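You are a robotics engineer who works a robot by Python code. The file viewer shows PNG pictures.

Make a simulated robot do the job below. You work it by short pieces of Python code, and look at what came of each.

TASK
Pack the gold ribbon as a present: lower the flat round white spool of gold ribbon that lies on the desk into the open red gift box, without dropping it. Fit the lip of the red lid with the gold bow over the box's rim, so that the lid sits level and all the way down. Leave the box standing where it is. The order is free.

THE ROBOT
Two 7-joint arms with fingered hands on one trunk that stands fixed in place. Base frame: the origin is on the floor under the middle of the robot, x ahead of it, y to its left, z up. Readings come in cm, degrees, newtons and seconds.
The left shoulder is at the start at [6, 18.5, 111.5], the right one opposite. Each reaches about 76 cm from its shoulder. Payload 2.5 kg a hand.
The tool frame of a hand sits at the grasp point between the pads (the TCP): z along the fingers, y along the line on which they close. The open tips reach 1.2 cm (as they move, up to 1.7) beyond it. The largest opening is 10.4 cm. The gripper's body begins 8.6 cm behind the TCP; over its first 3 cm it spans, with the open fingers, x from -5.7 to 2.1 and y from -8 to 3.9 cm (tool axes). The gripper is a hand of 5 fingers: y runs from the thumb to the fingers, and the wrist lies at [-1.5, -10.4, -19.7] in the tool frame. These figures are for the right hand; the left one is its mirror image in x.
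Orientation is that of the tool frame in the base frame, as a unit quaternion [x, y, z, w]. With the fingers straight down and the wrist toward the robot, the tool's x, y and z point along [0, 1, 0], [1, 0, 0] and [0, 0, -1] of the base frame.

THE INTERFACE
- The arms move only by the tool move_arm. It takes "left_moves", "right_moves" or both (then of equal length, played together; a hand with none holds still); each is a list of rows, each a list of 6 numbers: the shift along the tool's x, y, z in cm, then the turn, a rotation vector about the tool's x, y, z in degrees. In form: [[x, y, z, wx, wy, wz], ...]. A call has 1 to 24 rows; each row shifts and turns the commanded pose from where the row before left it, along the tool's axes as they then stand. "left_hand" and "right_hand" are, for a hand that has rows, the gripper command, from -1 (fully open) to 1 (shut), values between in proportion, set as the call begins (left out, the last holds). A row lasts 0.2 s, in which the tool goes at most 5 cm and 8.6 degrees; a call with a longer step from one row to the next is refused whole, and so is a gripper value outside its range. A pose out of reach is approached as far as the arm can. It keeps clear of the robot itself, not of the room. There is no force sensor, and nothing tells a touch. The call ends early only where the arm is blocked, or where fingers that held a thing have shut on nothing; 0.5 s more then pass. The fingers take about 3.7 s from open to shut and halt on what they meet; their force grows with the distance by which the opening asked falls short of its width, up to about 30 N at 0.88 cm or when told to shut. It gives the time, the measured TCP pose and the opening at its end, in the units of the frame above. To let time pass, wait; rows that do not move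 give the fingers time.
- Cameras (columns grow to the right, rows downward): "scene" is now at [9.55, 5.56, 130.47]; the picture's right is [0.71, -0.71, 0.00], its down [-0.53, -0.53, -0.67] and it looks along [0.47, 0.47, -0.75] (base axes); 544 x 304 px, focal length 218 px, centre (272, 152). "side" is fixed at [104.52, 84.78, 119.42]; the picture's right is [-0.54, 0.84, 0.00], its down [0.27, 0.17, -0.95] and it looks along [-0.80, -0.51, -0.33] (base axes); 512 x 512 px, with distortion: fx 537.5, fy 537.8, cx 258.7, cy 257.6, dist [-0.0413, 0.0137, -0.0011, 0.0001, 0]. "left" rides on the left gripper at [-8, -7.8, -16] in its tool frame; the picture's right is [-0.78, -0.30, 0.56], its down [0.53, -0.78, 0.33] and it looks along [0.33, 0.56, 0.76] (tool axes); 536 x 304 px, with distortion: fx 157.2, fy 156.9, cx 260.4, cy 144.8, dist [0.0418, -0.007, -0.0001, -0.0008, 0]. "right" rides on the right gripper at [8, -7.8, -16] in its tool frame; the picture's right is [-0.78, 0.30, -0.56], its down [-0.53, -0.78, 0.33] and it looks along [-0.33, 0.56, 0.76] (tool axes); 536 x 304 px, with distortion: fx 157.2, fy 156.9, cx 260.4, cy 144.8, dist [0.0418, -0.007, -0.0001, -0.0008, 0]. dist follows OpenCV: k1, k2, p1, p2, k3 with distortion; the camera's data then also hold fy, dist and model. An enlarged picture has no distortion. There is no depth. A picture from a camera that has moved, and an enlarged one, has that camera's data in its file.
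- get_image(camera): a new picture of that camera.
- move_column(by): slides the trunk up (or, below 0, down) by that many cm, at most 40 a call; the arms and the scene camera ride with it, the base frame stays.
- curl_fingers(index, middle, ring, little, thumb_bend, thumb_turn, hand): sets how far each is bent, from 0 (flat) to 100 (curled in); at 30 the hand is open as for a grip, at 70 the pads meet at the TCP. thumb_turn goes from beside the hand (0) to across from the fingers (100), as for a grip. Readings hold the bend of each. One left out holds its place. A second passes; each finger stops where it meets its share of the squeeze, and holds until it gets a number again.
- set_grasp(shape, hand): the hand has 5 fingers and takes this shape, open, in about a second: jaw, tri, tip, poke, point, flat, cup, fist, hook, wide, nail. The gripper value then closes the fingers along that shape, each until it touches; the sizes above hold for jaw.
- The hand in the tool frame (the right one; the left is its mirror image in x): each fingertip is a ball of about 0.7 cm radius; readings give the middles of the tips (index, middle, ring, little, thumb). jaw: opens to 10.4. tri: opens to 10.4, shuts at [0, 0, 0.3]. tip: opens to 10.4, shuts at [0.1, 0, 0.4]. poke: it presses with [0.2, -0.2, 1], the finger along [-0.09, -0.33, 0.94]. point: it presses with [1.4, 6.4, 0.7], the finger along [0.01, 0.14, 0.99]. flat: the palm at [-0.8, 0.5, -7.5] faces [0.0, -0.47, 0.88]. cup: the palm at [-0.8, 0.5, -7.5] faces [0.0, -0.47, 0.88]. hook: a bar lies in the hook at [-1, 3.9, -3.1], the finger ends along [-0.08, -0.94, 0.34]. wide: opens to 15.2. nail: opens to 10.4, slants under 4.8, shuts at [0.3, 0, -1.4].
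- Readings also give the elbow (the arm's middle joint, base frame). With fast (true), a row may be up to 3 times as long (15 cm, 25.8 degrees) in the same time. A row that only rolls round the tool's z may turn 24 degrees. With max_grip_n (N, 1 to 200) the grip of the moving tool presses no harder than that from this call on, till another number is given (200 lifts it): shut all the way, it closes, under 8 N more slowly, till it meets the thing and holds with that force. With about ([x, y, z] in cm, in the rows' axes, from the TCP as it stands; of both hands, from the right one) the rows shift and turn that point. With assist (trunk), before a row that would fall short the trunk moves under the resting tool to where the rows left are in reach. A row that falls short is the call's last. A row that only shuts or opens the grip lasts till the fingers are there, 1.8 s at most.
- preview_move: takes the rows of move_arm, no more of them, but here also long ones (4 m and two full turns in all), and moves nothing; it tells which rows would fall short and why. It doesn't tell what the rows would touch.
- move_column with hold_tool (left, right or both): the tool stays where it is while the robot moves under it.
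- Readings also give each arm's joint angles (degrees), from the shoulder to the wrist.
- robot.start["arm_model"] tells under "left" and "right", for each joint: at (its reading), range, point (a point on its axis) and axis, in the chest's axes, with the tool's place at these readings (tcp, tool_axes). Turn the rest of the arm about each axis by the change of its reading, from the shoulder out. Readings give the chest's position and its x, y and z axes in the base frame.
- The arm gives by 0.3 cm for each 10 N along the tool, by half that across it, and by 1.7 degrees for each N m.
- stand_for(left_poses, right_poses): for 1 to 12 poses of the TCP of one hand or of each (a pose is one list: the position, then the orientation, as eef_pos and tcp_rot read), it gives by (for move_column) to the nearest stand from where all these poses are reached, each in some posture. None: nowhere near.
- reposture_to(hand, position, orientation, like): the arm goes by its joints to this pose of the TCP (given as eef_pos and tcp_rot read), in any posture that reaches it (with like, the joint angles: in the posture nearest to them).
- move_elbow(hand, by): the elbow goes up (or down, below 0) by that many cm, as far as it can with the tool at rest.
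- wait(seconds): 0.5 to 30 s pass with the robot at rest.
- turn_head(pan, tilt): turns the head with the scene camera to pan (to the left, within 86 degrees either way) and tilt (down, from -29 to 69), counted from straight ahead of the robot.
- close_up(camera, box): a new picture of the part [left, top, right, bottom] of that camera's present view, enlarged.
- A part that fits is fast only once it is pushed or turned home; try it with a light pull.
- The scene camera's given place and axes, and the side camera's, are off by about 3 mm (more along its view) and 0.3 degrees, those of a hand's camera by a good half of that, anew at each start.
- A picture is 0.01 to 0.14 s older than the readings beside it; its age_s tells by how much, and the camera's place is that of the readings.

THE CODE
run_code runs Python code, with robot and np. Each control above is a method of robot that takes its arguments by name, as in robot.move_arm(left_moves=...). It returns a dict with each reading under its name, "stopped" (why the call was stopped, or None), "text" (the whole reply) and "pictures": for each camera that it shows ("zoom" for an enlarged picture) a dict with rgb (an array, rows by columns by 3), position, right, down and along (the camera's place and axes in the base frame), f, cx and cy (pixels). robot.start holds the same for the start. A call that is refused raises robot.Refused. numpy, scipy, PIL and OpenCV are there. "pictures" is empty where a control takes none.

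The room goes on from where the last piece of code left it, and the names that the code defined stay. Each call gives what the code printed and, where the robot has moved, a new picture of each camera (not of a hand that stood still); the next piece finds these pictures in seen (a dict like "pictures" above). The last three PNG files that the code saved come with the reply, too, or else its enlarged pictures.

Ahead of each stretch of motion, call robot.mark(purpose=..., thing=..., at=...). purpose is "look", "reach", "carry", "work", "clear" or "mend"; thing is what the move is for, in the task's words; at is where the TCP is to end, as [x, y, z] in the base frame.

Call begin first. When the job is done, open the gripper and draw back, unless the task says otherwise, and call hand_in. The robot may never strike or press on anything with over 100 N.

Request:
begin()

```text
The code runs in /workdir/runs/start0.
clock: 0.0
left_eef_pos: [31.53, 35.08, 108.29]
left_tcp_rot: [0.707, 0.707, 0.0, 0.0]
left_width: 10.37
left_shape: jaw
left_bend: [30.0, 30.0, 30.0, 30.0, 30.0, 97.0]
left_fingertips: [[-0.6, 5.75, 0.28], [1.11, 5.91, 0.41], [2.84, 6.01, -0.06], [4.32, 5.62, -1.97], [0.0, -5.93, 0.25]]
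left_joint angles: [-17.3, 80.2, 67.5, 123.4, 92.2, -103.8, 25.0]
left_elbow: [5.8, 45.58, 108.57]
right_eef_pos: [43.7, 7.57, 105.5]
right_tcp_rot: [0.708, 0.707, 0.0, 0.0]
right_width: 10.35
right_shape: jaw
right_bend: [30.0, 30.0, 30.0, 30.0, 30.0, 97.0]
right_fingertips: [[0.6, 5.88, 0.24], [-1.05, 5.87, 0.41], [-2.81, 5.95, 0.01], [-4.2, 5.67, -1.93], [-0.02, -5.85, 0.29]]
right_joint angles: [111.9, 6.8, -85.0, 94.0, -104.8, 94.1, -93.9]
right_elbow: [30.82, -19.55, 121.62]
trunk travel left (down, up): [-51.0, 43.0]
chest position: [0.01, -0.08, 111.48]
chest axes: [[1.0, 0.0, 0.0], [0.0, 1.0, 0.0], [0.0, 0.0, 1.0]]
head pan, tilt: [45.1, 48.2]
at 0 s; pictures: scene, right, left, side
```

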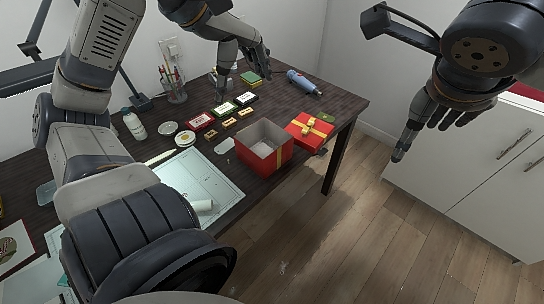

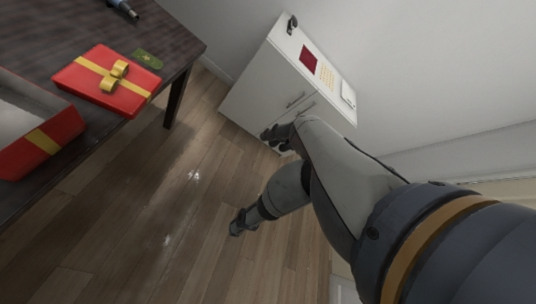

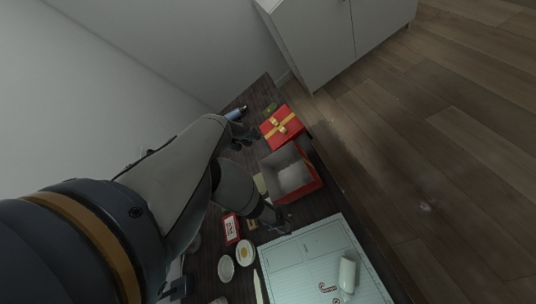

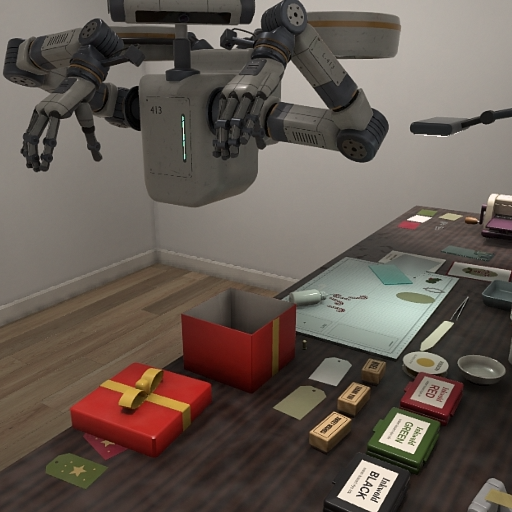

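```python
import numpy as np, cv2
from PIL import Image
S=robot.start
print(S.keys())
for k,v in S['pictures'].items():
    print(k,{a:(b if a!='rgb' else b.shape) for a,b in v.items()})
print(S['arm_model'])
def save(p,name):
    Image.fromarray(np.asarray(p['rgb']).astype(np.uint8)).save(name)
z1=robot.close_up(camera='scene',box=[150,90,350,202])['pictures']['zoom'];save(z1,'z1.png')
z2=robot.close_up(camera='side',box=[50,270,310,500])['pictures']['zoom'];save(z2,'z2.png')
z3=robot.close_up(camera='side',box=[380,310,512,420])['pictures']['zoom'];save(z3,'z3.png')
for v in (z1,z2,z3): print({a:(b if a!='rgb' else b.shape) for a,b in v.items()})
```

```text
dict_keys(['stopped', 'text', 'clock', 'left_eef_pos', 'left_tcp_rot', 'left_width', 'left_shape', 'left_bend', 'left_fingertips', 'left_joint angles', 'left_elbow', 'right_eef_pos', 'right_tcp_rot', 'right_width', 'right_shape', 'right_bend', 'right_fingertips', 'right_joint angles', 'right_elbow', 'trunk travel left (down, up)', 'chest position', 'chest axes', 'head pan, tilt', 'pictures', 'arm_model'])
scene {'position': array([  9.55,   5.56, 130.47]), 'right': array([ 0.7079, -0.7063,  0.    ]), 'down': array([-0.5267, -0.5278, -0.6664]), 'along': array([ 0.4707,  0.4717, -0.7456]), 'f': 218.4, 'cx': 272.0, 'cy': 152.0, 'age_s': 0.041, 'rgb': (304, 544, 3)}
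right {'position': array([ 36.03,  15.44, 121.3 ]), 'right': array([ 0.296 , -0.7765,  0.5563]), 'down': array([-0.778 , -0.5338, -0.3312]), 'along': array([ 0.5542, -0.3349, -0.7621]), 'f': 157.2, 'cx': 260.4, 'cy': 144.8, 'fy': 156.9, 'dist': array([ 0.0418, -0.007 , -0.0001, -0.0008,  0.    ]), 'model': 'radial', 'age_s': 0.02, 'rgb': (304, 536, 3)}
left {'position': array([ 23.81,  27.04, 124.21]), 'right': array([-0.2943, -0.7757, -0.5583]), 'down': array([-0.7768,  0.5344, -0.3332]), 'along': array([ 0.5568,  0.3356, -0.7598]), 'f': 157.2, 'cx': 260.4, 'cy': 144.8, 'fy': 156.9, 'dist': array([ 0.0418, -0.007 , -0.0001, -0.0008,  0.    ]), 'model': 'radial', 'age_s': 0.041, 'rgb': (304, 536, 3)}
side {'position': array([104.52,  84.78, 119.42]), 'right': array([-0.5368,  0.8437,  0.    ]), 'down': array([ 0.2743,  0.1745, -0.9457]), 'along': array([-0.7979, -0.5076, -0.3251]), 'f': 537.5, 'cx': 258.7, 'cy': 257.6, 'fy': 537.8, 'dist': array([-0.0413,  0.0137, -0.0011,  0.0001,  0.    ]), 'model': 'radial', 'age_s': 0.112, 'rgb': (512, 512, 3)}
{'left': {'at': [-17.29, 80.17, 67.49, 123.38, 92.21, -103.83, 24.98], 'range': [[-66.0, 170.0], [-23.0, 147.0], [-147.0, 147.0], [2.0, 144.0], [-164.0, 164.0], [-115.0, 115.0], [-172.0, 172.0]], 'point': [[6.0, 12.62, 0.0], [6.0, 18.5, 0.0], [5.59, 26.48, -1.32], [5.9, 45.42, -2.89], [11.17, 43.82, 3.66], [21.05, 36.57, 16.4], [24.36, 36.57, 12.01]], 'axis': [[0.0, -1.0, 0.0], [0.9548, 0.0, -0.2971], [0.0508, -0.9853, 0.1631], [0.77, -0.0654, -0.6346], [-0.559, 0.4103, -0.7205], [-0.3369, -0.9064, -0.2547], [-0.6021, -0.0006, 0.7985]], 'slides': [False, False, False, False, False, False, False], 'tcp': [31.5, 35.08, -3.32], 'tool_axes': [[-0.0003, 1.0, 0.0005], [1.0, 0.0003, 0.0003], [0.0003, 0.0005, -1.0]]}, 'right': {'at':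 [111.88, 6.81, -84.98, 94.01, -104.77, 94.15, -93.91], 'range': [[-66.0, 170.0], [-23.0, 147.0], [-147.0, 147.0], [2.0, 144.0], [-164.0, 164.0], [-115.0, 115.0], [-172.0, 172.0]], 'point': [[6.0, -12.62, 0.0], [6.0, -18.5, 0.0], [13.46, -19.46, 3.0], [31.03, -19.72, 10.24], [32.99, -11.54, 11.82], [33.21, 6.05, 13.57], [36.51, 6.04, 9.18]], 'axis': [[0.0, -1.0, 0.0], [0.3727, 0.0, -0.9279], [0.9214, -0.1186, 0.3701], [-0.3809, -0.0868, 0.9205], [0.0125, 0.995, 0.099], [-0.7969, 0.0697, -0.6001], [0.6015, -0.0007, -0.7989]], 'slides': [False, False, False, False, False, False, False], 'tcp': [43.65, 7.54, -6.16], 'tool_axes': [[0.0017, 1.0, 0.0003], [1.0, -0.0017, -0.0004], [-0.0004, 0.0003, -1.0]]}}
{'position': array([  9.55,   5.56, 130.47]), 'right': array([ 0.7079, -0.7063,  0.    ]), 'down': array([-0.5267, -0.5278, -0.6664]), 'along': array([ 0.4707,  0.4717, -0.7456]), 'f': 592.8, 'cx': 331.7, 'cy': 168.3, 'age_s': 0.041, 'rgb': (304, 544, 3)}
{'position': array([104.52,  84.78, 119.42]), 'right': array([-0.5368,  0.8437,  0.    ]), 'down': array([ 0.2743,  0.1745, -0.9457]), 'along': array([-0.7979, -0.5076, -0.3251]), 'f': 1044.3, 'cx': 411.3, 'cy': 4.9, 'age_s': 0.112, 'rgb': (512, 512, 3)}
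{'position': array([104.52,  84.78, 119.42]), 'right': array([-0.5368,  0.8437,  0.    ]), 'down': array([ 0.2743,  0.1745, -0.9457]), 'along': array([-0.7979, -0.5076, -0.3251]), 'f': 2040.0, 'cx': -461.6, 'cy': -156.2, 'age_s': 0.112, 'rgb': (512, 512, 3)}
at 0 s; pictures: z1.png, z2.png, z3.png
```

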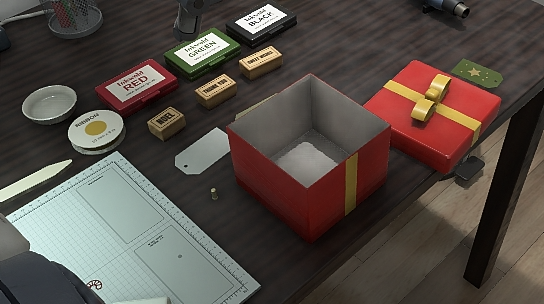

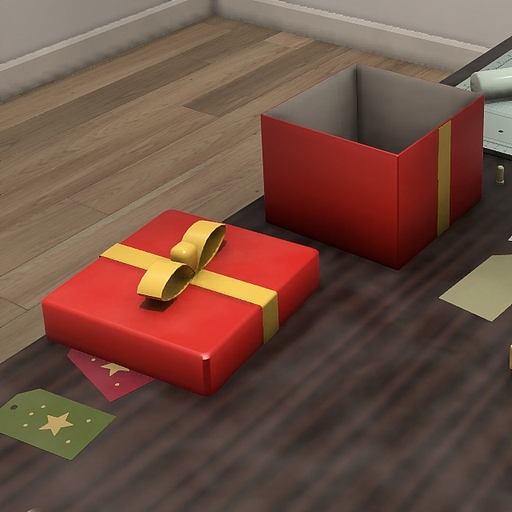

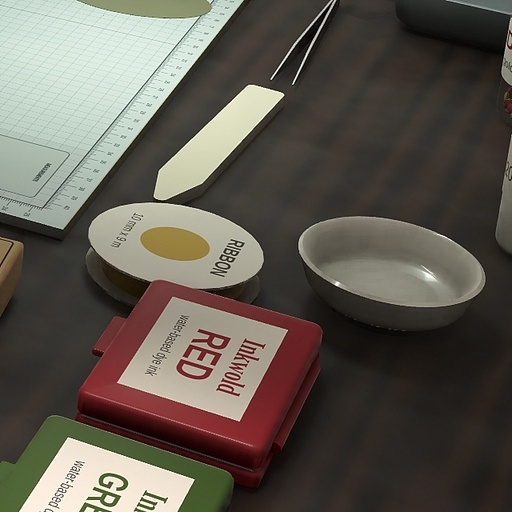

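```python
from scipy.spatial.transform import Rotation as Rot
def ray(c,uv):
    u,v=uv
    fx=c['f'];fy=c.get('fy',fx)
    if 'dist' in c and c['dist'] is not None:
        K=np.array([[fx,0,c['cx']],[0,fy,c['cy']],[0,0,1.]])
        x,y=cv2.undistortPoints(np.array([[[u,v]]],float),K,np.array(c['dist'],float))[0,0]
    else:
        x=(u-c['cx'])/fx;y=(v-c['cy'])/fy
    d=x*np.array(c['right'])+y*np.array(c['down'])+np.array(c['along'])
    return np.array(c['position'],float),d/np.linalg.norm(d)
def proj(c,P):
    P=np.atleast_2d(np.array(P,float))-np.array(c['position'])
    X=P@np.array(c['right']);Y=P@np.array(c['down']);Z=P@np.array(c['along'])
    x=X/Z;y=Y/Z
    fx=c['f'];fy=c.get('fy',fx)
    if 'dist' in c and c['dist'] is not None:
        k1,k2,p1,p2,k3=c['dist'];r2=x*x+y*y
        k=1+k1*r2+k2*r2**2+k3*r2**3
        x,y=x*k+2*p1*x*y+p2*(r2+2*x*x),y*k+p1*(r2+2*y*y)+2*p2*x*y
    return np.stack([fx*x+c['cx'],fy*y+c['cy']],1)
def tri(*obs):
    A=np.zeros((3,3));b=np.zeros(3);rs=[]
    for c,uv in obs:
        o,d=ray(c,uv);M=np.eye(3)-np.outer(d,d);A+=M;b+=M@o;rs.append((o,M))
    P=np.linalg.solve(A,b)
    return P,[round(float(np.linalg.norm(M@(P-o))),2) for o,M in rs]
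def onz(c,uv,z):
    o,d=ray(c,uv);return o+d*(z-o[2])/d[2]
def big(p,name,s=2):
    im=Image.fromarray(np.asarray(p['rgb']).astype(np.uint8));im.resize((im.width*s,im.height*s),Image.LANCZOS).save(name)
np.set_printoptions(precision=2,suppress=True)
def zoom(cam,box): return robot.close_up(camera=cam,box=box)['pictures']['zoom']
a=zoom('scene',[205,112,325,180]);big(a,'a.png')
b=zoom('scene',[265,107,355,158]);big(b,'b.png')
c=zoom('scene',[145,110,235,161]);big(c,'c.png')
sc_box,sc_lid,sc_sp=a,b,c
for p,q in [((226,127),(484,95)),((310,73),(397,154)),((391,126),(261,114)),((308,188),(357,64)),((309,243),(357,170))]:
    print(tri((z1,p),(z2,q)))
print(tri((z1,(96,128)),(z3,(175,244))))
```

```text
(array([34.66, 47.4 , 84.39]), [0.03, 0.03])
(array([47.61, 47.38, 84.59]), [0.03, 0.03])
(array([47.61, 34.47, 84.54]), [0.06, 0.06])
(array([34.94, 34.63, 84.43]), [0.17, 0.17])
(array([35.19, 34.86, 74.16]), [0.05, 0.05])
(array([27.05, 66.91, 76.  ]), [0.02, 0.02])
at 0 s; pictures: a.png, b.png, c.png
```

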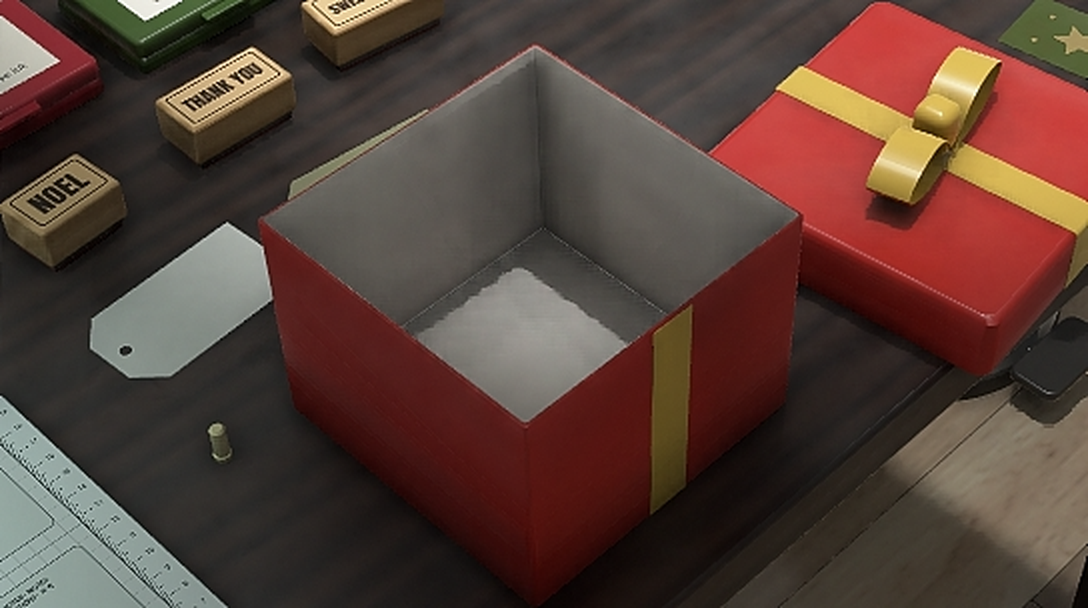

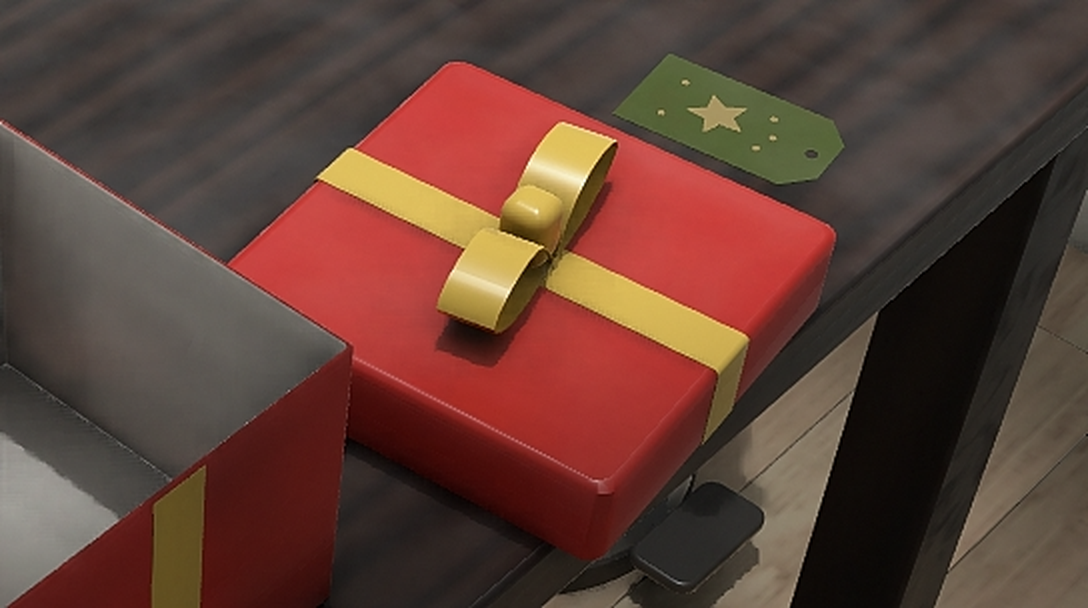

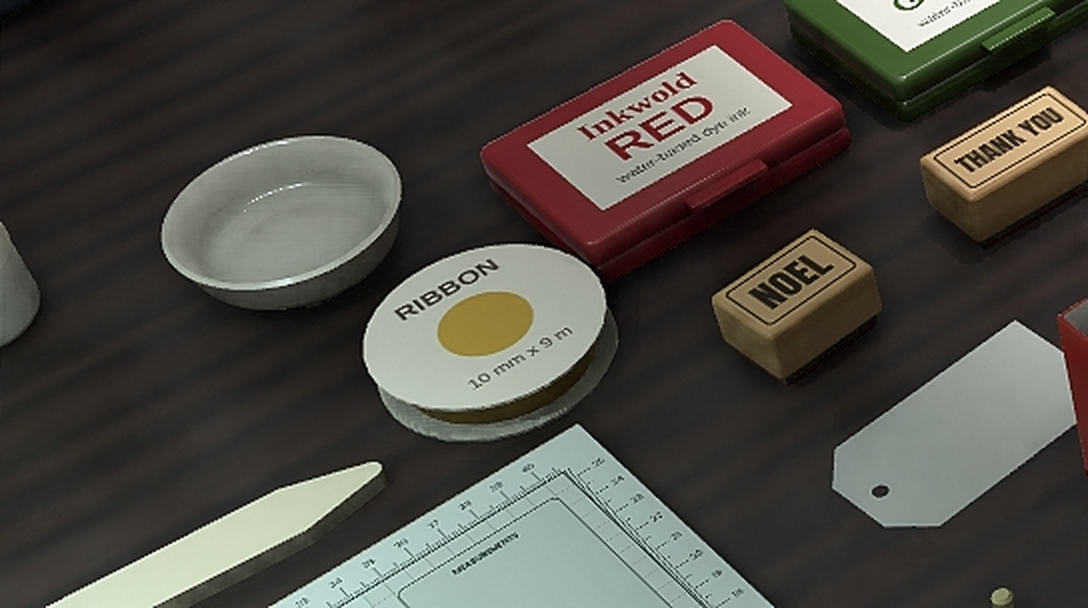

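```python
sd_lid=zoom('side',[62,330,222,490]);big(sd_lid,'a.png')
sd_bow=zoom('side',[102,350,187,435]);big(sd_bow,'b.png')
sd_box=zoom('side',[170,272,305,407]);big(sd_box,'c.png')
```

```text
at 0 s; pictures: a.png, b.png, c.png
```

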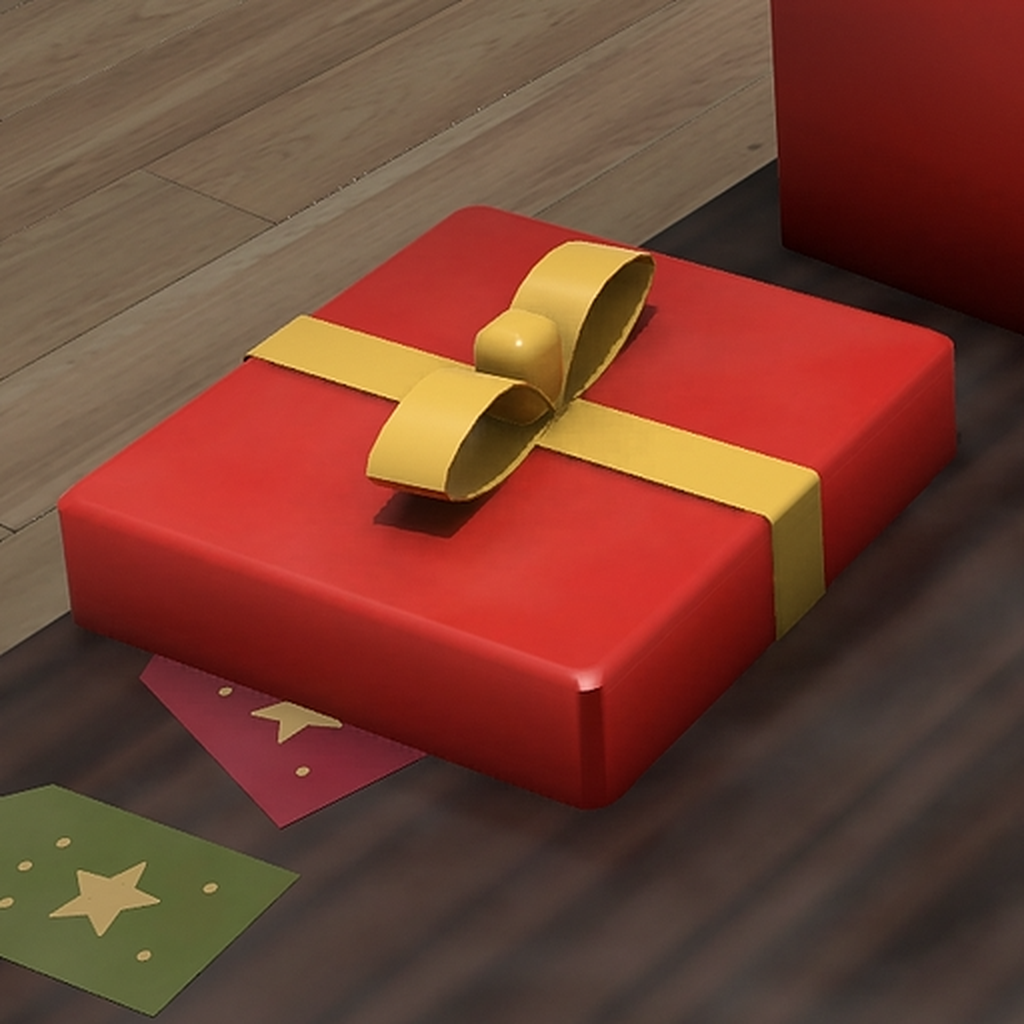

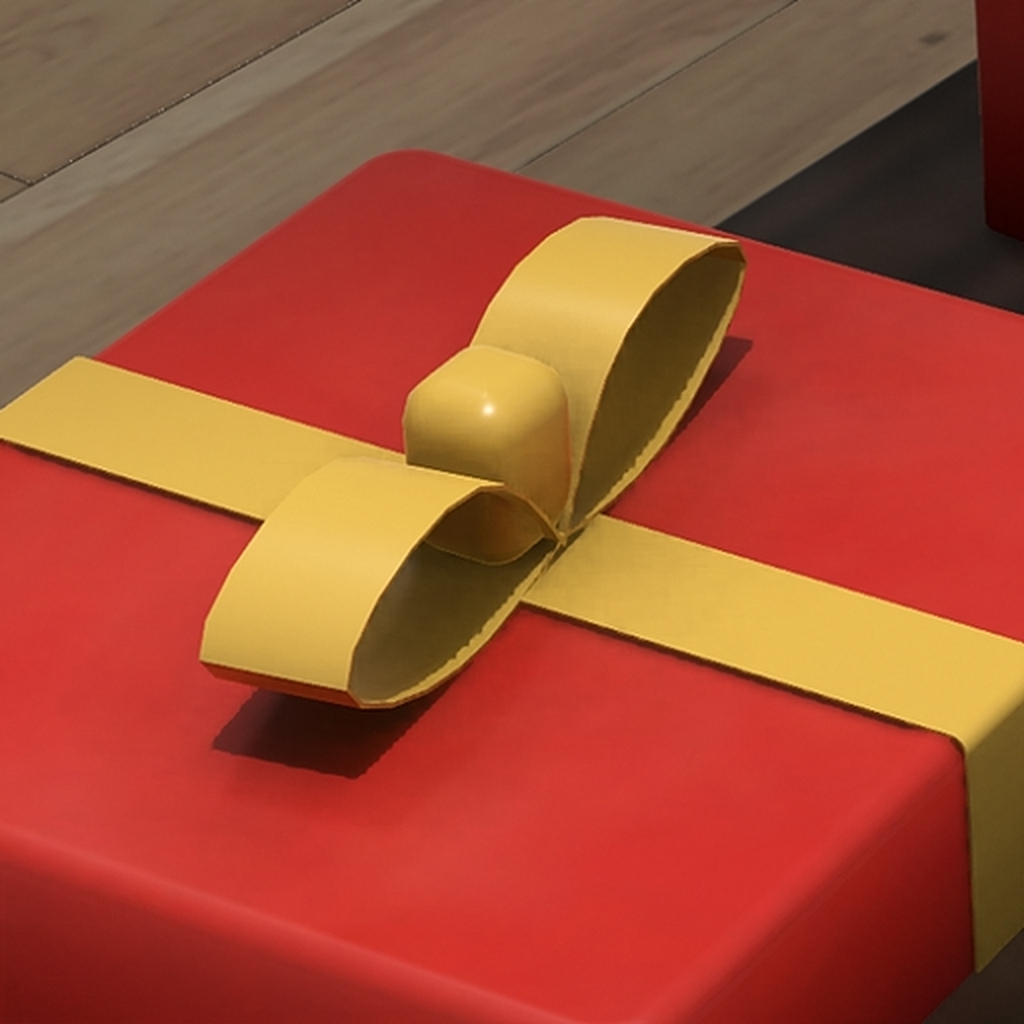

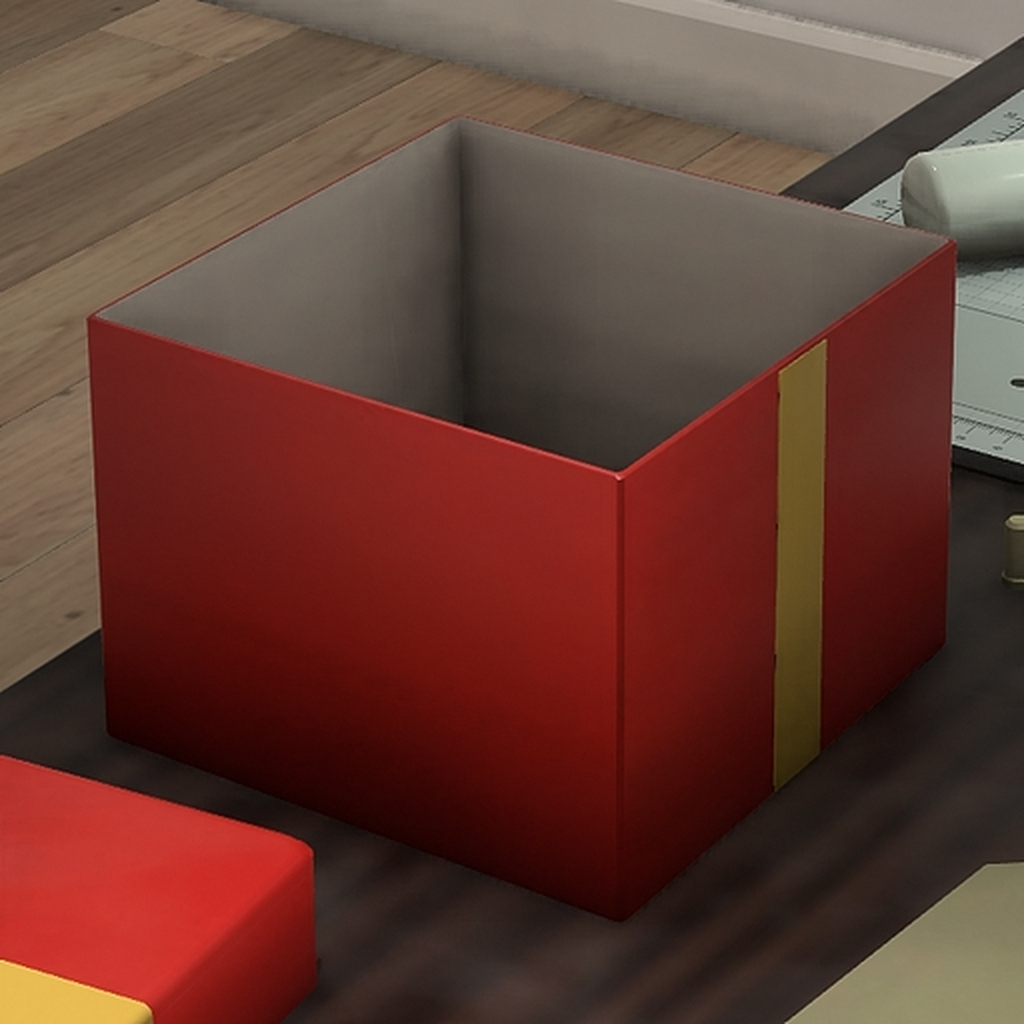

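```python
h=lambda p:(p[0]/2,p[1]/2)
print('box top')
for p,q in [((259,219),(957,241)),((534,44),(620,479)),((803,215),(88,318)),((527,427),(461,115))]:
    print(tri((sc_box,h(p)),(sd_box,h(q))))
print('box bottom')
for p,q in [((296,408),(945,644)),((786,403),(108,735))]:
    print(tri((sc_box,h(p)),(sd_box,h(q))))
print('tag')
for p,q in [((717,116),(106,897)),((669,54),(156,1016)),((613,113),(299,876)),((685,82),(144,955)),((661,112),(210,888))]:
    print(tri((sc_lid,h(p)),(sd_lid,h(q))))
print('lid ribbon')
for p,q in [((351,148),(771,519)),((317,178),(819,473)),((748,337),(245,355)),((718,372),(302,315))]:
    print(tri((sc_lid,h(p)),(sd_lid,h(q))))
print('lid corners')
for p,q in [((453,61),(590,686)),((836,232),(59,502)),((602,490),(472,205))]:
    print(tri((sc_lid,h(p)),(sd_lid,h(q))))
print('bow')
for p,q in [((558,123),(447,492)),((617,140),(367,476)),((437,310),(654,257)),((495,332),(575,241)),((532,200),(517,325))]:
    print(tri((sc_lid,h(p)),(sd_lid,h(q))))
print('spool',tri((sc_sp,h((485,324))),(z3,(175,244))))
for p in [(363,345),(607,300),(530,244),(450,410),(400,275),(560,372)]:
    P=onz(sc_sp,h(p),76.0);print(P,np.linalg.norm(P[:2]-[27.05,66.9]))
for p in [(88,237),(264,257),(150,203),(205,291)]:
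    P=onz(z3,p,76.0);print(P,np.linalg.norm(P[:2]-[27.05,66.9]))
print('mat corner',tri((sc_sp,h((578,424))),(z3,(63,231))))
print('folder tip',tri((sc_sp,h((381,467))),(z3,(158,198))))
print('dish',tri((sc_sp,h((281,214))),(z3,(392,262))))
for p in [(161,240),(401,190),(340,268)]: print(onz(sc_sp,h(p),76.0))
print('red pad label')
for p,q in [((526,142),(296,331)),((601,210),(173,297)),((793,104),(117,381)),((716,45),(245,422))]:
    print(tri((sc_sp,h(p)),(z3,q)))
for p in [(481,155),(590,252),(845,110),(725,20)]: print(onz(sc_sp,h(p),75.8))
print('noel');
for p in [(712,295),(775,350),(875,272),(815,230)]: print(onz(sc_sp,h(p),76.5))
```

```text
box top
(array([34.72, 47.47, 84.43]), [0.05, 0.05])
(array([47.67, 47.5 , 84.47]), [0.04, 0.04])
(array([47.75, 34.55, 84.55]), [0.06, 0.06])
(array([34.76, 34.49, 84.48]), [0.15, 0.15])
box bottom
(array([34.69, 47.35, 74.71]), [0.1, 0.1])
(array([47.72, 34.45, 74.88]), [0.09, 0.09])
tag
(array([72.65, 39.17, 75.05]), [0.04, 0.04])
(array([74.2 , 42.32, 75.04]), [0.02, 0.02])
(array([70.31, 41.74, 75.03]), [0.02, 0.02])
(array([73.31, 40.99, 75.08]), [0.03, 0.03])
(array([71.46, 40.61, 75.06]), [0.02, 0.02])
lid ribbon
(array([59.97, 44.64, 77.89]), [0.04, 0.04])
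(array([58.16, 44.43, 77.88]), [0.03, 0.03])
(array([61.63, 30.83, 77.97]), [0.06, 0.06])
(array([59.8 , 30.61, 77.96]), [0.09, 0.09])
lid corners
(array([65.78, 45.19, 77.79]), [0.07, 0.07])
(array([67.4 , 31.7 , 77.85]), [0.06, 0.06])
(array([53.95, 30.17, 77.8 ]), [0.04, 0.04])
bow
(array([64.16, 39.88, 79.22]), [0.04, 0.04])
(array([64.7 , 38.11, 79.26]), [0.01, 0.01])
(array([55.08, 37.18, 79.18]), [0.01, 0.01])
(array([55.56, 35.33, 79.24]), [0.07, 0.07])
(array([59.87, 37.67, 80.09]), [0.0, 0.0])
spool (array([27.02, 66.91, 76.  ]), [0.01, 0.01])
[24.   68.66 76.  ] 3.52175555735687
[30.16 65.23 76.  ] 3.5290986928652366
[29.82 69.07 76.  ] 3.523325855706136
[24.46 64.44 76.  ] 3.575290093042125
[26.29 70.63 76.  ] 3.8097721012188854
[27.54 63.55 76.  ] 3.388112735668762
[28.39 63.67 76.  ] 3.494345659774333
[26.09 70.31 76.  ] 3.544683499748698
[24.1 65.  76. ] 3.506992470717505
[30.05 68.99 76.  ] 3.6522582396274172
mat corner (array([27.04, 62.19, 75.17]), [0.02, 0.02])
folder tip (array([22.08, 64.77, 75.19]), [0.08, 0.08])
dish (array([24.88, 74.98, 76.63]), [0.02, 0.02])
[21.87 77.26 76.  ]
[28.27 74.15 76.  ]
[25.16 72.21 76.  ]
red pad label
(array([32.04, 72.87, 76.51]), [0.06, 0.06])
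(array([32.01, 68.25, 76.51]), [0.03, 0.03])
(array([39.06, 68.22, 76.63]), [0.02, 0.02])
(array([39.04, 72.76, 76.52]), [0.04, 0.04])
[30.99 74.12 75.8 ]
[31.02 67.68 75.8 ]
[40.53 67.76 75.8 ]
[40.41 74.52 75.8 ]
noel
[32.31 62.65 76.5 ]
[32.32 59.36 76.5 ]
[36.35 60.04 76.5 ]
[36.15 62.88 76.5 ]
at 0 s; pictures: none, as the robot has not moved
```

```python
hr=zoom('side',[10,75,120,185]);big(hr,'a.png')
hl=zoom('side',[185,55,305,175]);big(hl,'b.png')
hs=zoom('scene',[130,0,330,112]);big(hs,'c.png')
```

```text
at 0 s; pictures: a.png, b.png, c.png
```

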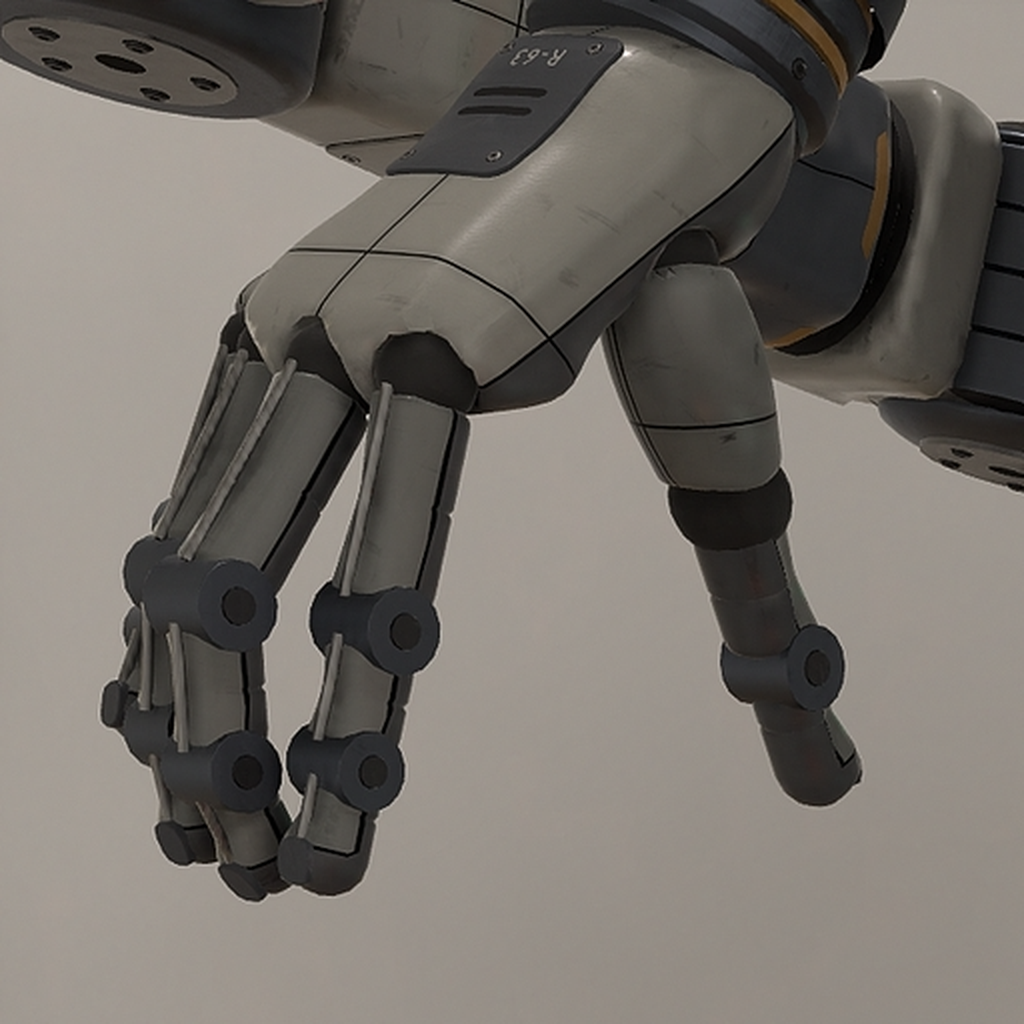

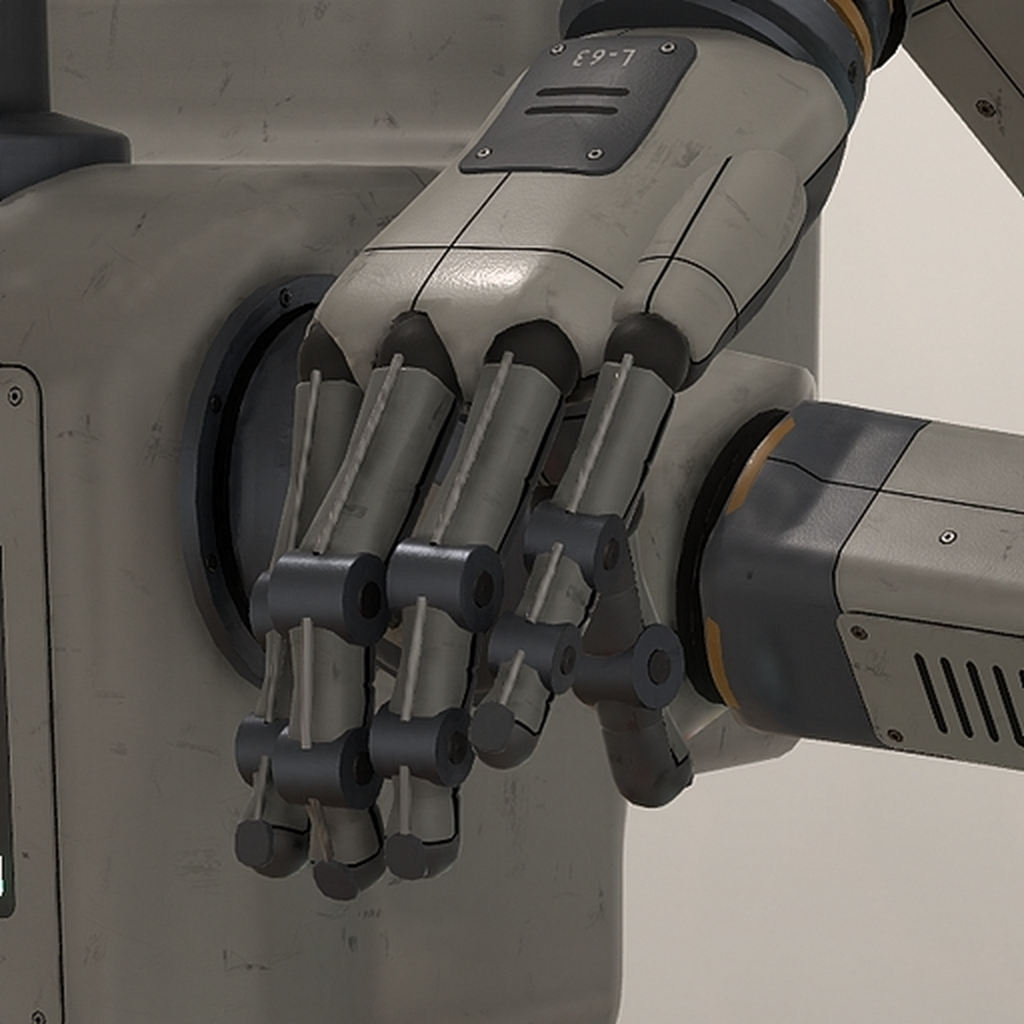

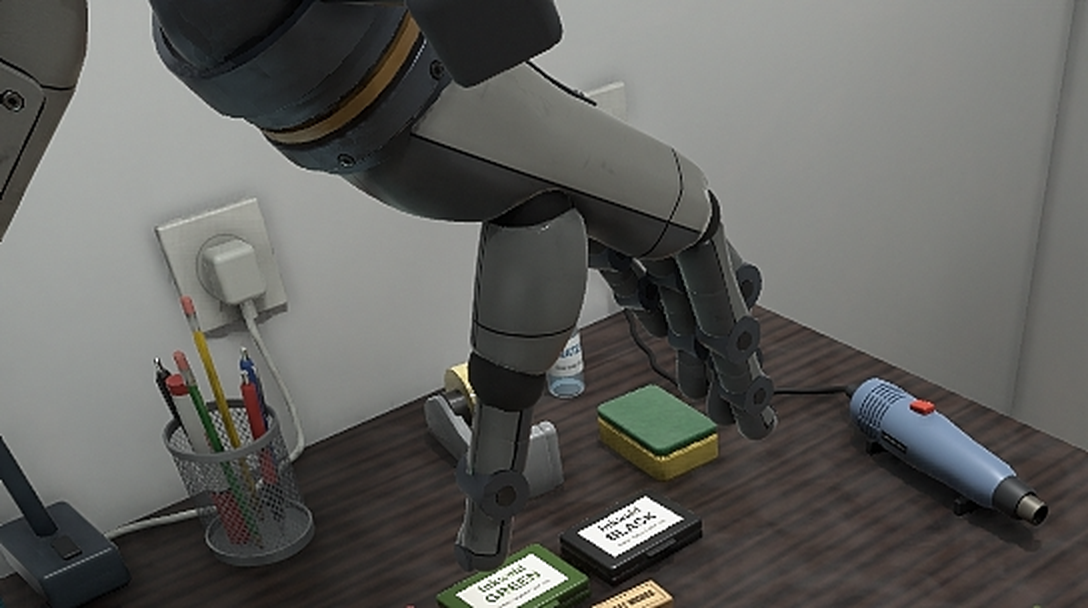

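```python
from PIL import ImageDraw
def pose(r,hand='left'):
    return np.array(r[hand+'_eef_pos'],float),Rot.from_quat(r[hand+'_tcp_rot'])
def tips(r,hand='left'):
    p,R=pose(r,hand);return p+R.apply(np.array(r[hand+'_fingertips']))
def overlay(c,name,pts=(),lines=(),balls=(),s=2):
    im=Image.fromarray(np.asarray(c['rgb']).astype(np.uint8));im=im.resize((im.width*s,im.height*s),Image.LANCZOS)
    d=ImageDraw.Draw(im)
    for P in pts:
        u,v=proj(c,P)[0]*s;d.ellipse([u-2,v-2,u+2,v+2],fill=(0,255,255))
    for L in lines:
        q=proj(c,L)*s;d.line([tuple(x) for x in q],fill=(0,255,0),width=1)
    for P in balls:
        u,v=proj(c,P)[0]*s;r=0.7*c['f']*s/((P-c['position'])@c['along']);d.ellipse([u-r,v-r,u+r,v+r],outline=(0,255,255))
    im.save(name)
overlay(hr,'a.png',balls=tips(S,'right'));overlay(hl,'b.png',balls=tips(S));overlay(hs,'c.png',balls=tips(S))
p0,R0=pose(S)
def onplane(c,uv,P0,n):
    o,d=ray(c,uv);return o+d*((P0-o)@n)/(d@n)
pr,Rr=pose(S,'right')
for nm,uv,x in [('idx mcp',(425,385),1.3),('idx pip',(405,632),1.8),('idx dip',(373,772),1.5),('mid pip',(237,605),-0.2),('mid dip',(247,772),-0.3),('th ip',(817,667),0.8),('th mcp',(730,510),0.3),('th cmc',(685,270),0.7)]:
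    print(nm,Rr.inv().apply(onplane(hr,h(uv),pr+Rr.apply([x,0,0]),Rr.apply([1,0,0]))-pr))
M=S['arm_model']['left']
def fk(q,chest):
    R=Rot.identity();t=np.zeros(3);pts=[]
    for i in range(7):
        a=np.array(M['axis'][i]);p=np.array(M['point'][i])
        pts.append(R.apply(p)+t+chest)
        Ri=Rot.from_rotvec(a/np.linalg.norm(a)*np.radians(q[i]-M['at'][i]))
        t=R.apply(p-Ri.apply(p))+t;R=R*Ri
    return R.apply(M['tcp'])+t+chest,R*Rot.from_matrix(np.array(M['tool_axes']).T),np.array(pts)
def down(yaw):
    return Rot.from_euler('z',yaw,degrees=True)*Rot.from_matrix(np.array([[0,1,0],[1,0,0],[0,0,-1.]]).T)
def P7(p,R): return [float(x) for x in list(p)+list(R.as_quat())]
for yaw in (-25,0,45,67,90,135,155):
    r=robot.stand_for(left_poses=[P7([27,66.9,76.2],down(yaw)),P7([27,66.9,86],down(yaw))]);print('spool',yaw,r['text'])
for yaw in (-45,0,45,90,135):
    r=robot.stand_for(left_poses=[P7([41,41,76.5],down(yaw)),P7([41,41,89],down(yaw))]);print('box',yaw,r['text'])
for yaw in (6.8,96.8):
    r=robot.stand_for(left_poses=[P7([59.9,37.6,75],down(yaw)),P7([59.9,37.6,87],down(yaw))]);print('lid',yaw,r['text'])
print('lamp',tri((S['pictures']['scene'],(20,82)),(S['pictures']['side'],(435,127))))
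```

```text
idx mcp [ 1.3   3.09 -7.47]
idx pip [ 1.8   4.51 -3.34]
idx dip [ 1.5   5.3  -0.95]
mid pip [-0.2   6.39 -3.87]
mid dip [-0.3   6.57 -0.96]
th ip [ 0.8  -5.54 -1.58]
th mcp [ 0.3  -4.22 -4.66]
th cmc [ 0.7  -3.4  -9.14]
spool -25 by: None
spool 0 by: None
spool 45 by: -10.0
spool 67 by: -10.0
spool 90 by: -10.0
spool 135 by: -10.0
spool 155 by: None
box -45 by: -10.0
box 0 by: 0.0
box 45 by: 0.0
box 90 by: 0.0
box 135 by: -10.0
lid 6.8 by: -10.0
lid 96.8 by: None
lamp (array([  3.16,  58.5 , 110.67]), [0.44, 0.44])
at 0 s; pictures: scene, side, a.png, b.png, c.png
```

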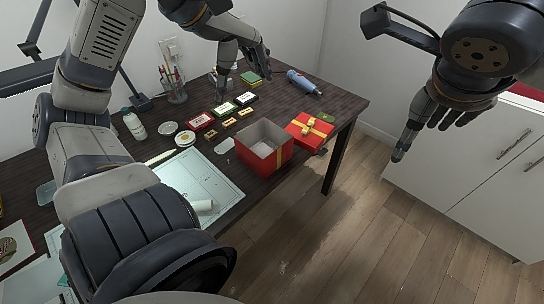

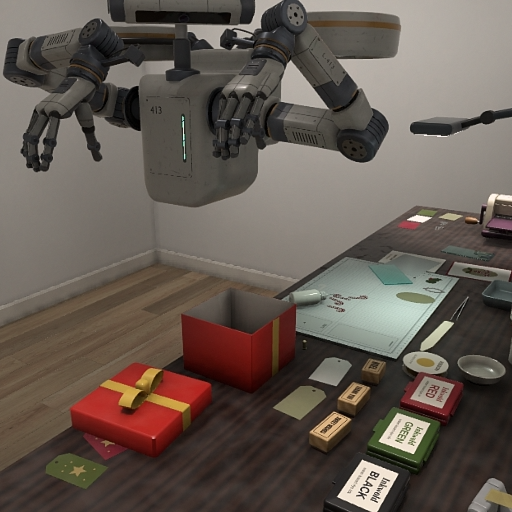

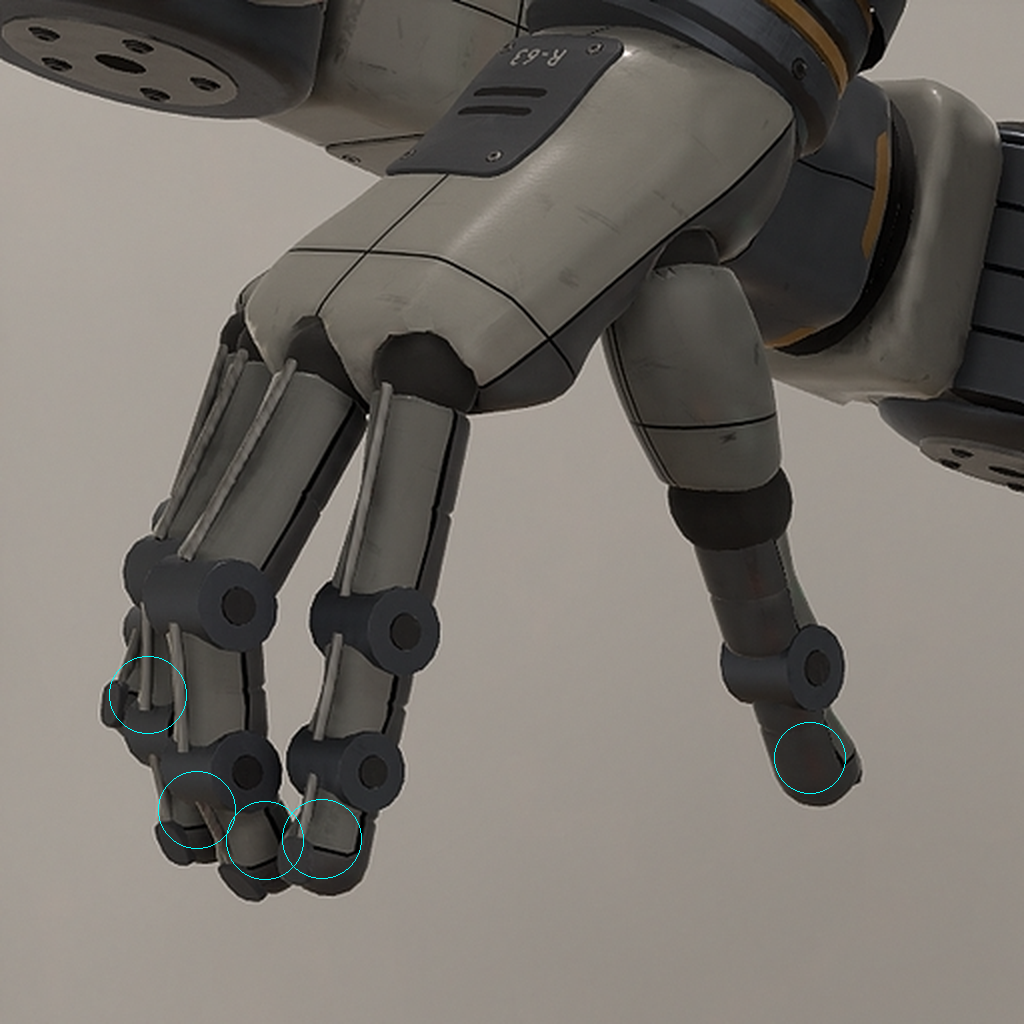

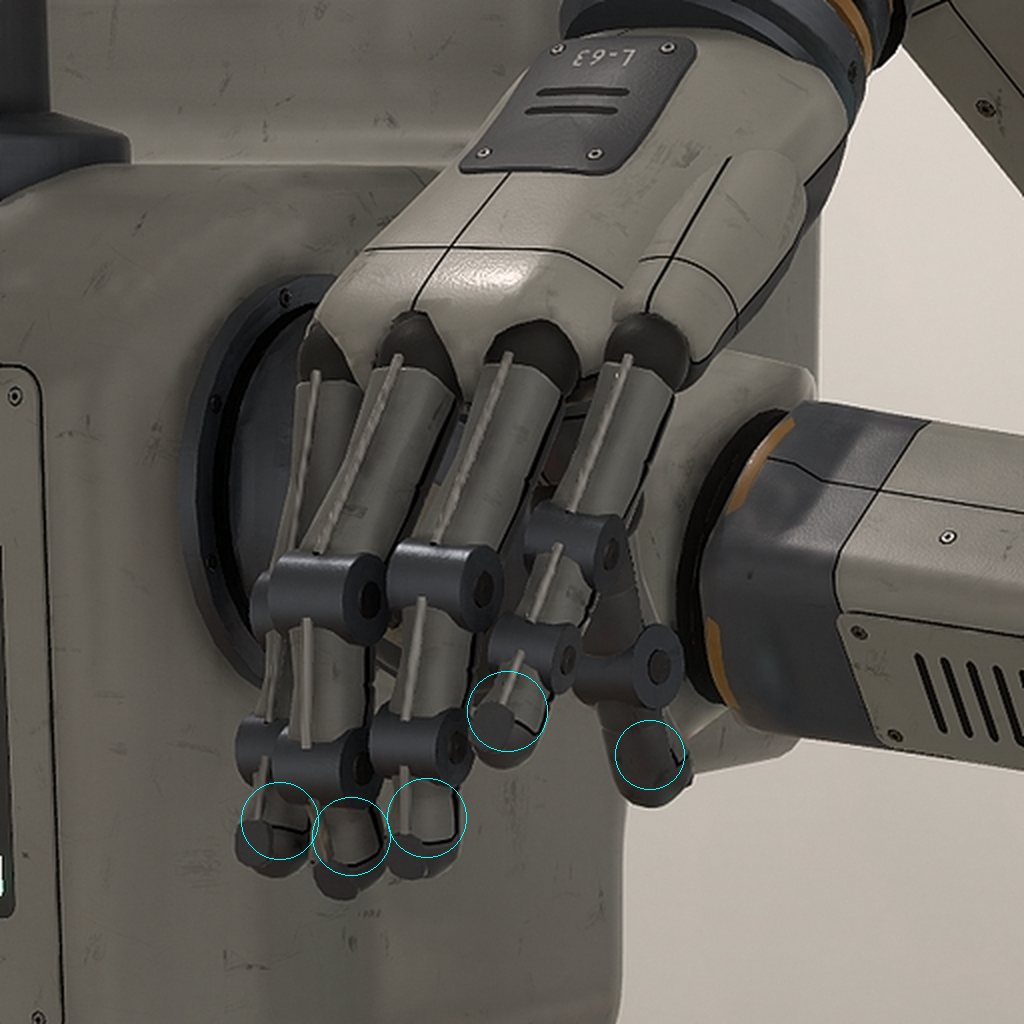

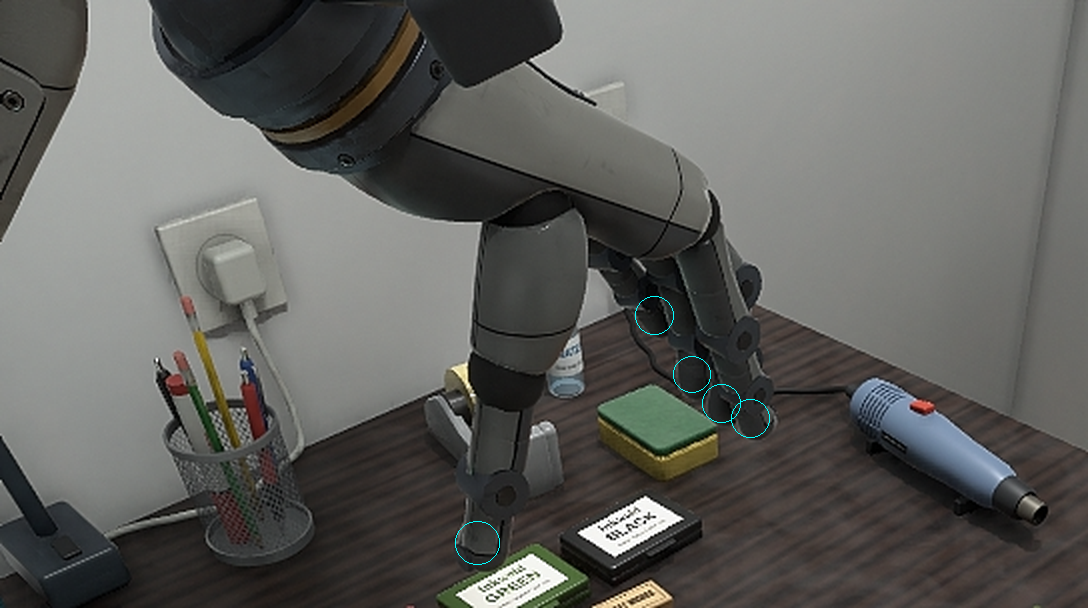

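```python
robot.mark(purpose='reach',thing='spool of gold ribbon',at=[27.0,66.9,76.5])
r=robot.move_column(by=-10)
r=robot.set_grasp(shape='tri',hand='left')
print(r['text'])
hl=zoom('side',[185,115,305,235]);overlay(hl,'a.png',balls=tips(r))
hs=zoom('scene',[130,0,330,112]);overlay(hs,'b.png',balls=tips(r))
```

```text
clock: 2.7
left_eef_pos: [31.53, 35.01, 98.18]
left_tcp_rot: [0.707, 0.707, 0.0, 0.0]
left_width: 10.18
left_shape: tri
left_bend: [31.0, 30.0, 93.0, 92.0, 30.0, 97.0]
left_fingertips: [[-0.92, 5.84, 0.3], [0.9, 5.93, 0.45], [2.51, -0.67, -5.22], [3.53, -0.87, -5.41], [0.0, -5.93, 0.25]]
left_joint angles: [-16.5, 80.1, 66.8, 123.3, 92.1, -104.0, 25.0]
left_elbow: [6.09, 45.36, 98.59]
right_eef_pos: [43.63, 7.58, 95.4]
right_tcp_rot: [0.708, 0.707, 0.0, 0.0]
right_width: 10.35
right_shape: jaw
right_bend: [30.0, 30.0, 30.0, 30.0, 30.0, 97.0]
right_fingertips: [[0.6, 5.88, 0.24], [-1.05, 5.87, 0.41], [-2.81, 5.95, 0.01], [-4.2, 5.67, -1.93], [-0.02, -5.85, 0.29]]
right_joint angles: [112.0, 6.8, -85.0, 94.1, -104.7, 94.1, -93.9]
right_elbow: [31.11, -19.71, 111.53]
trunk travel left (down, up): [-41.0, 53.0]
chest position: [-0.05, -0.1, 101.38]
chest axes: [[1.0, 0.0, 0.0], [0.0, 1.0, 0.0], [0.0, 0.0, 1.0]]
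head pan, tilt: [45.1, 48.2]
at 3 s; pictures: scene, right, left, side, a.png, b.png
```

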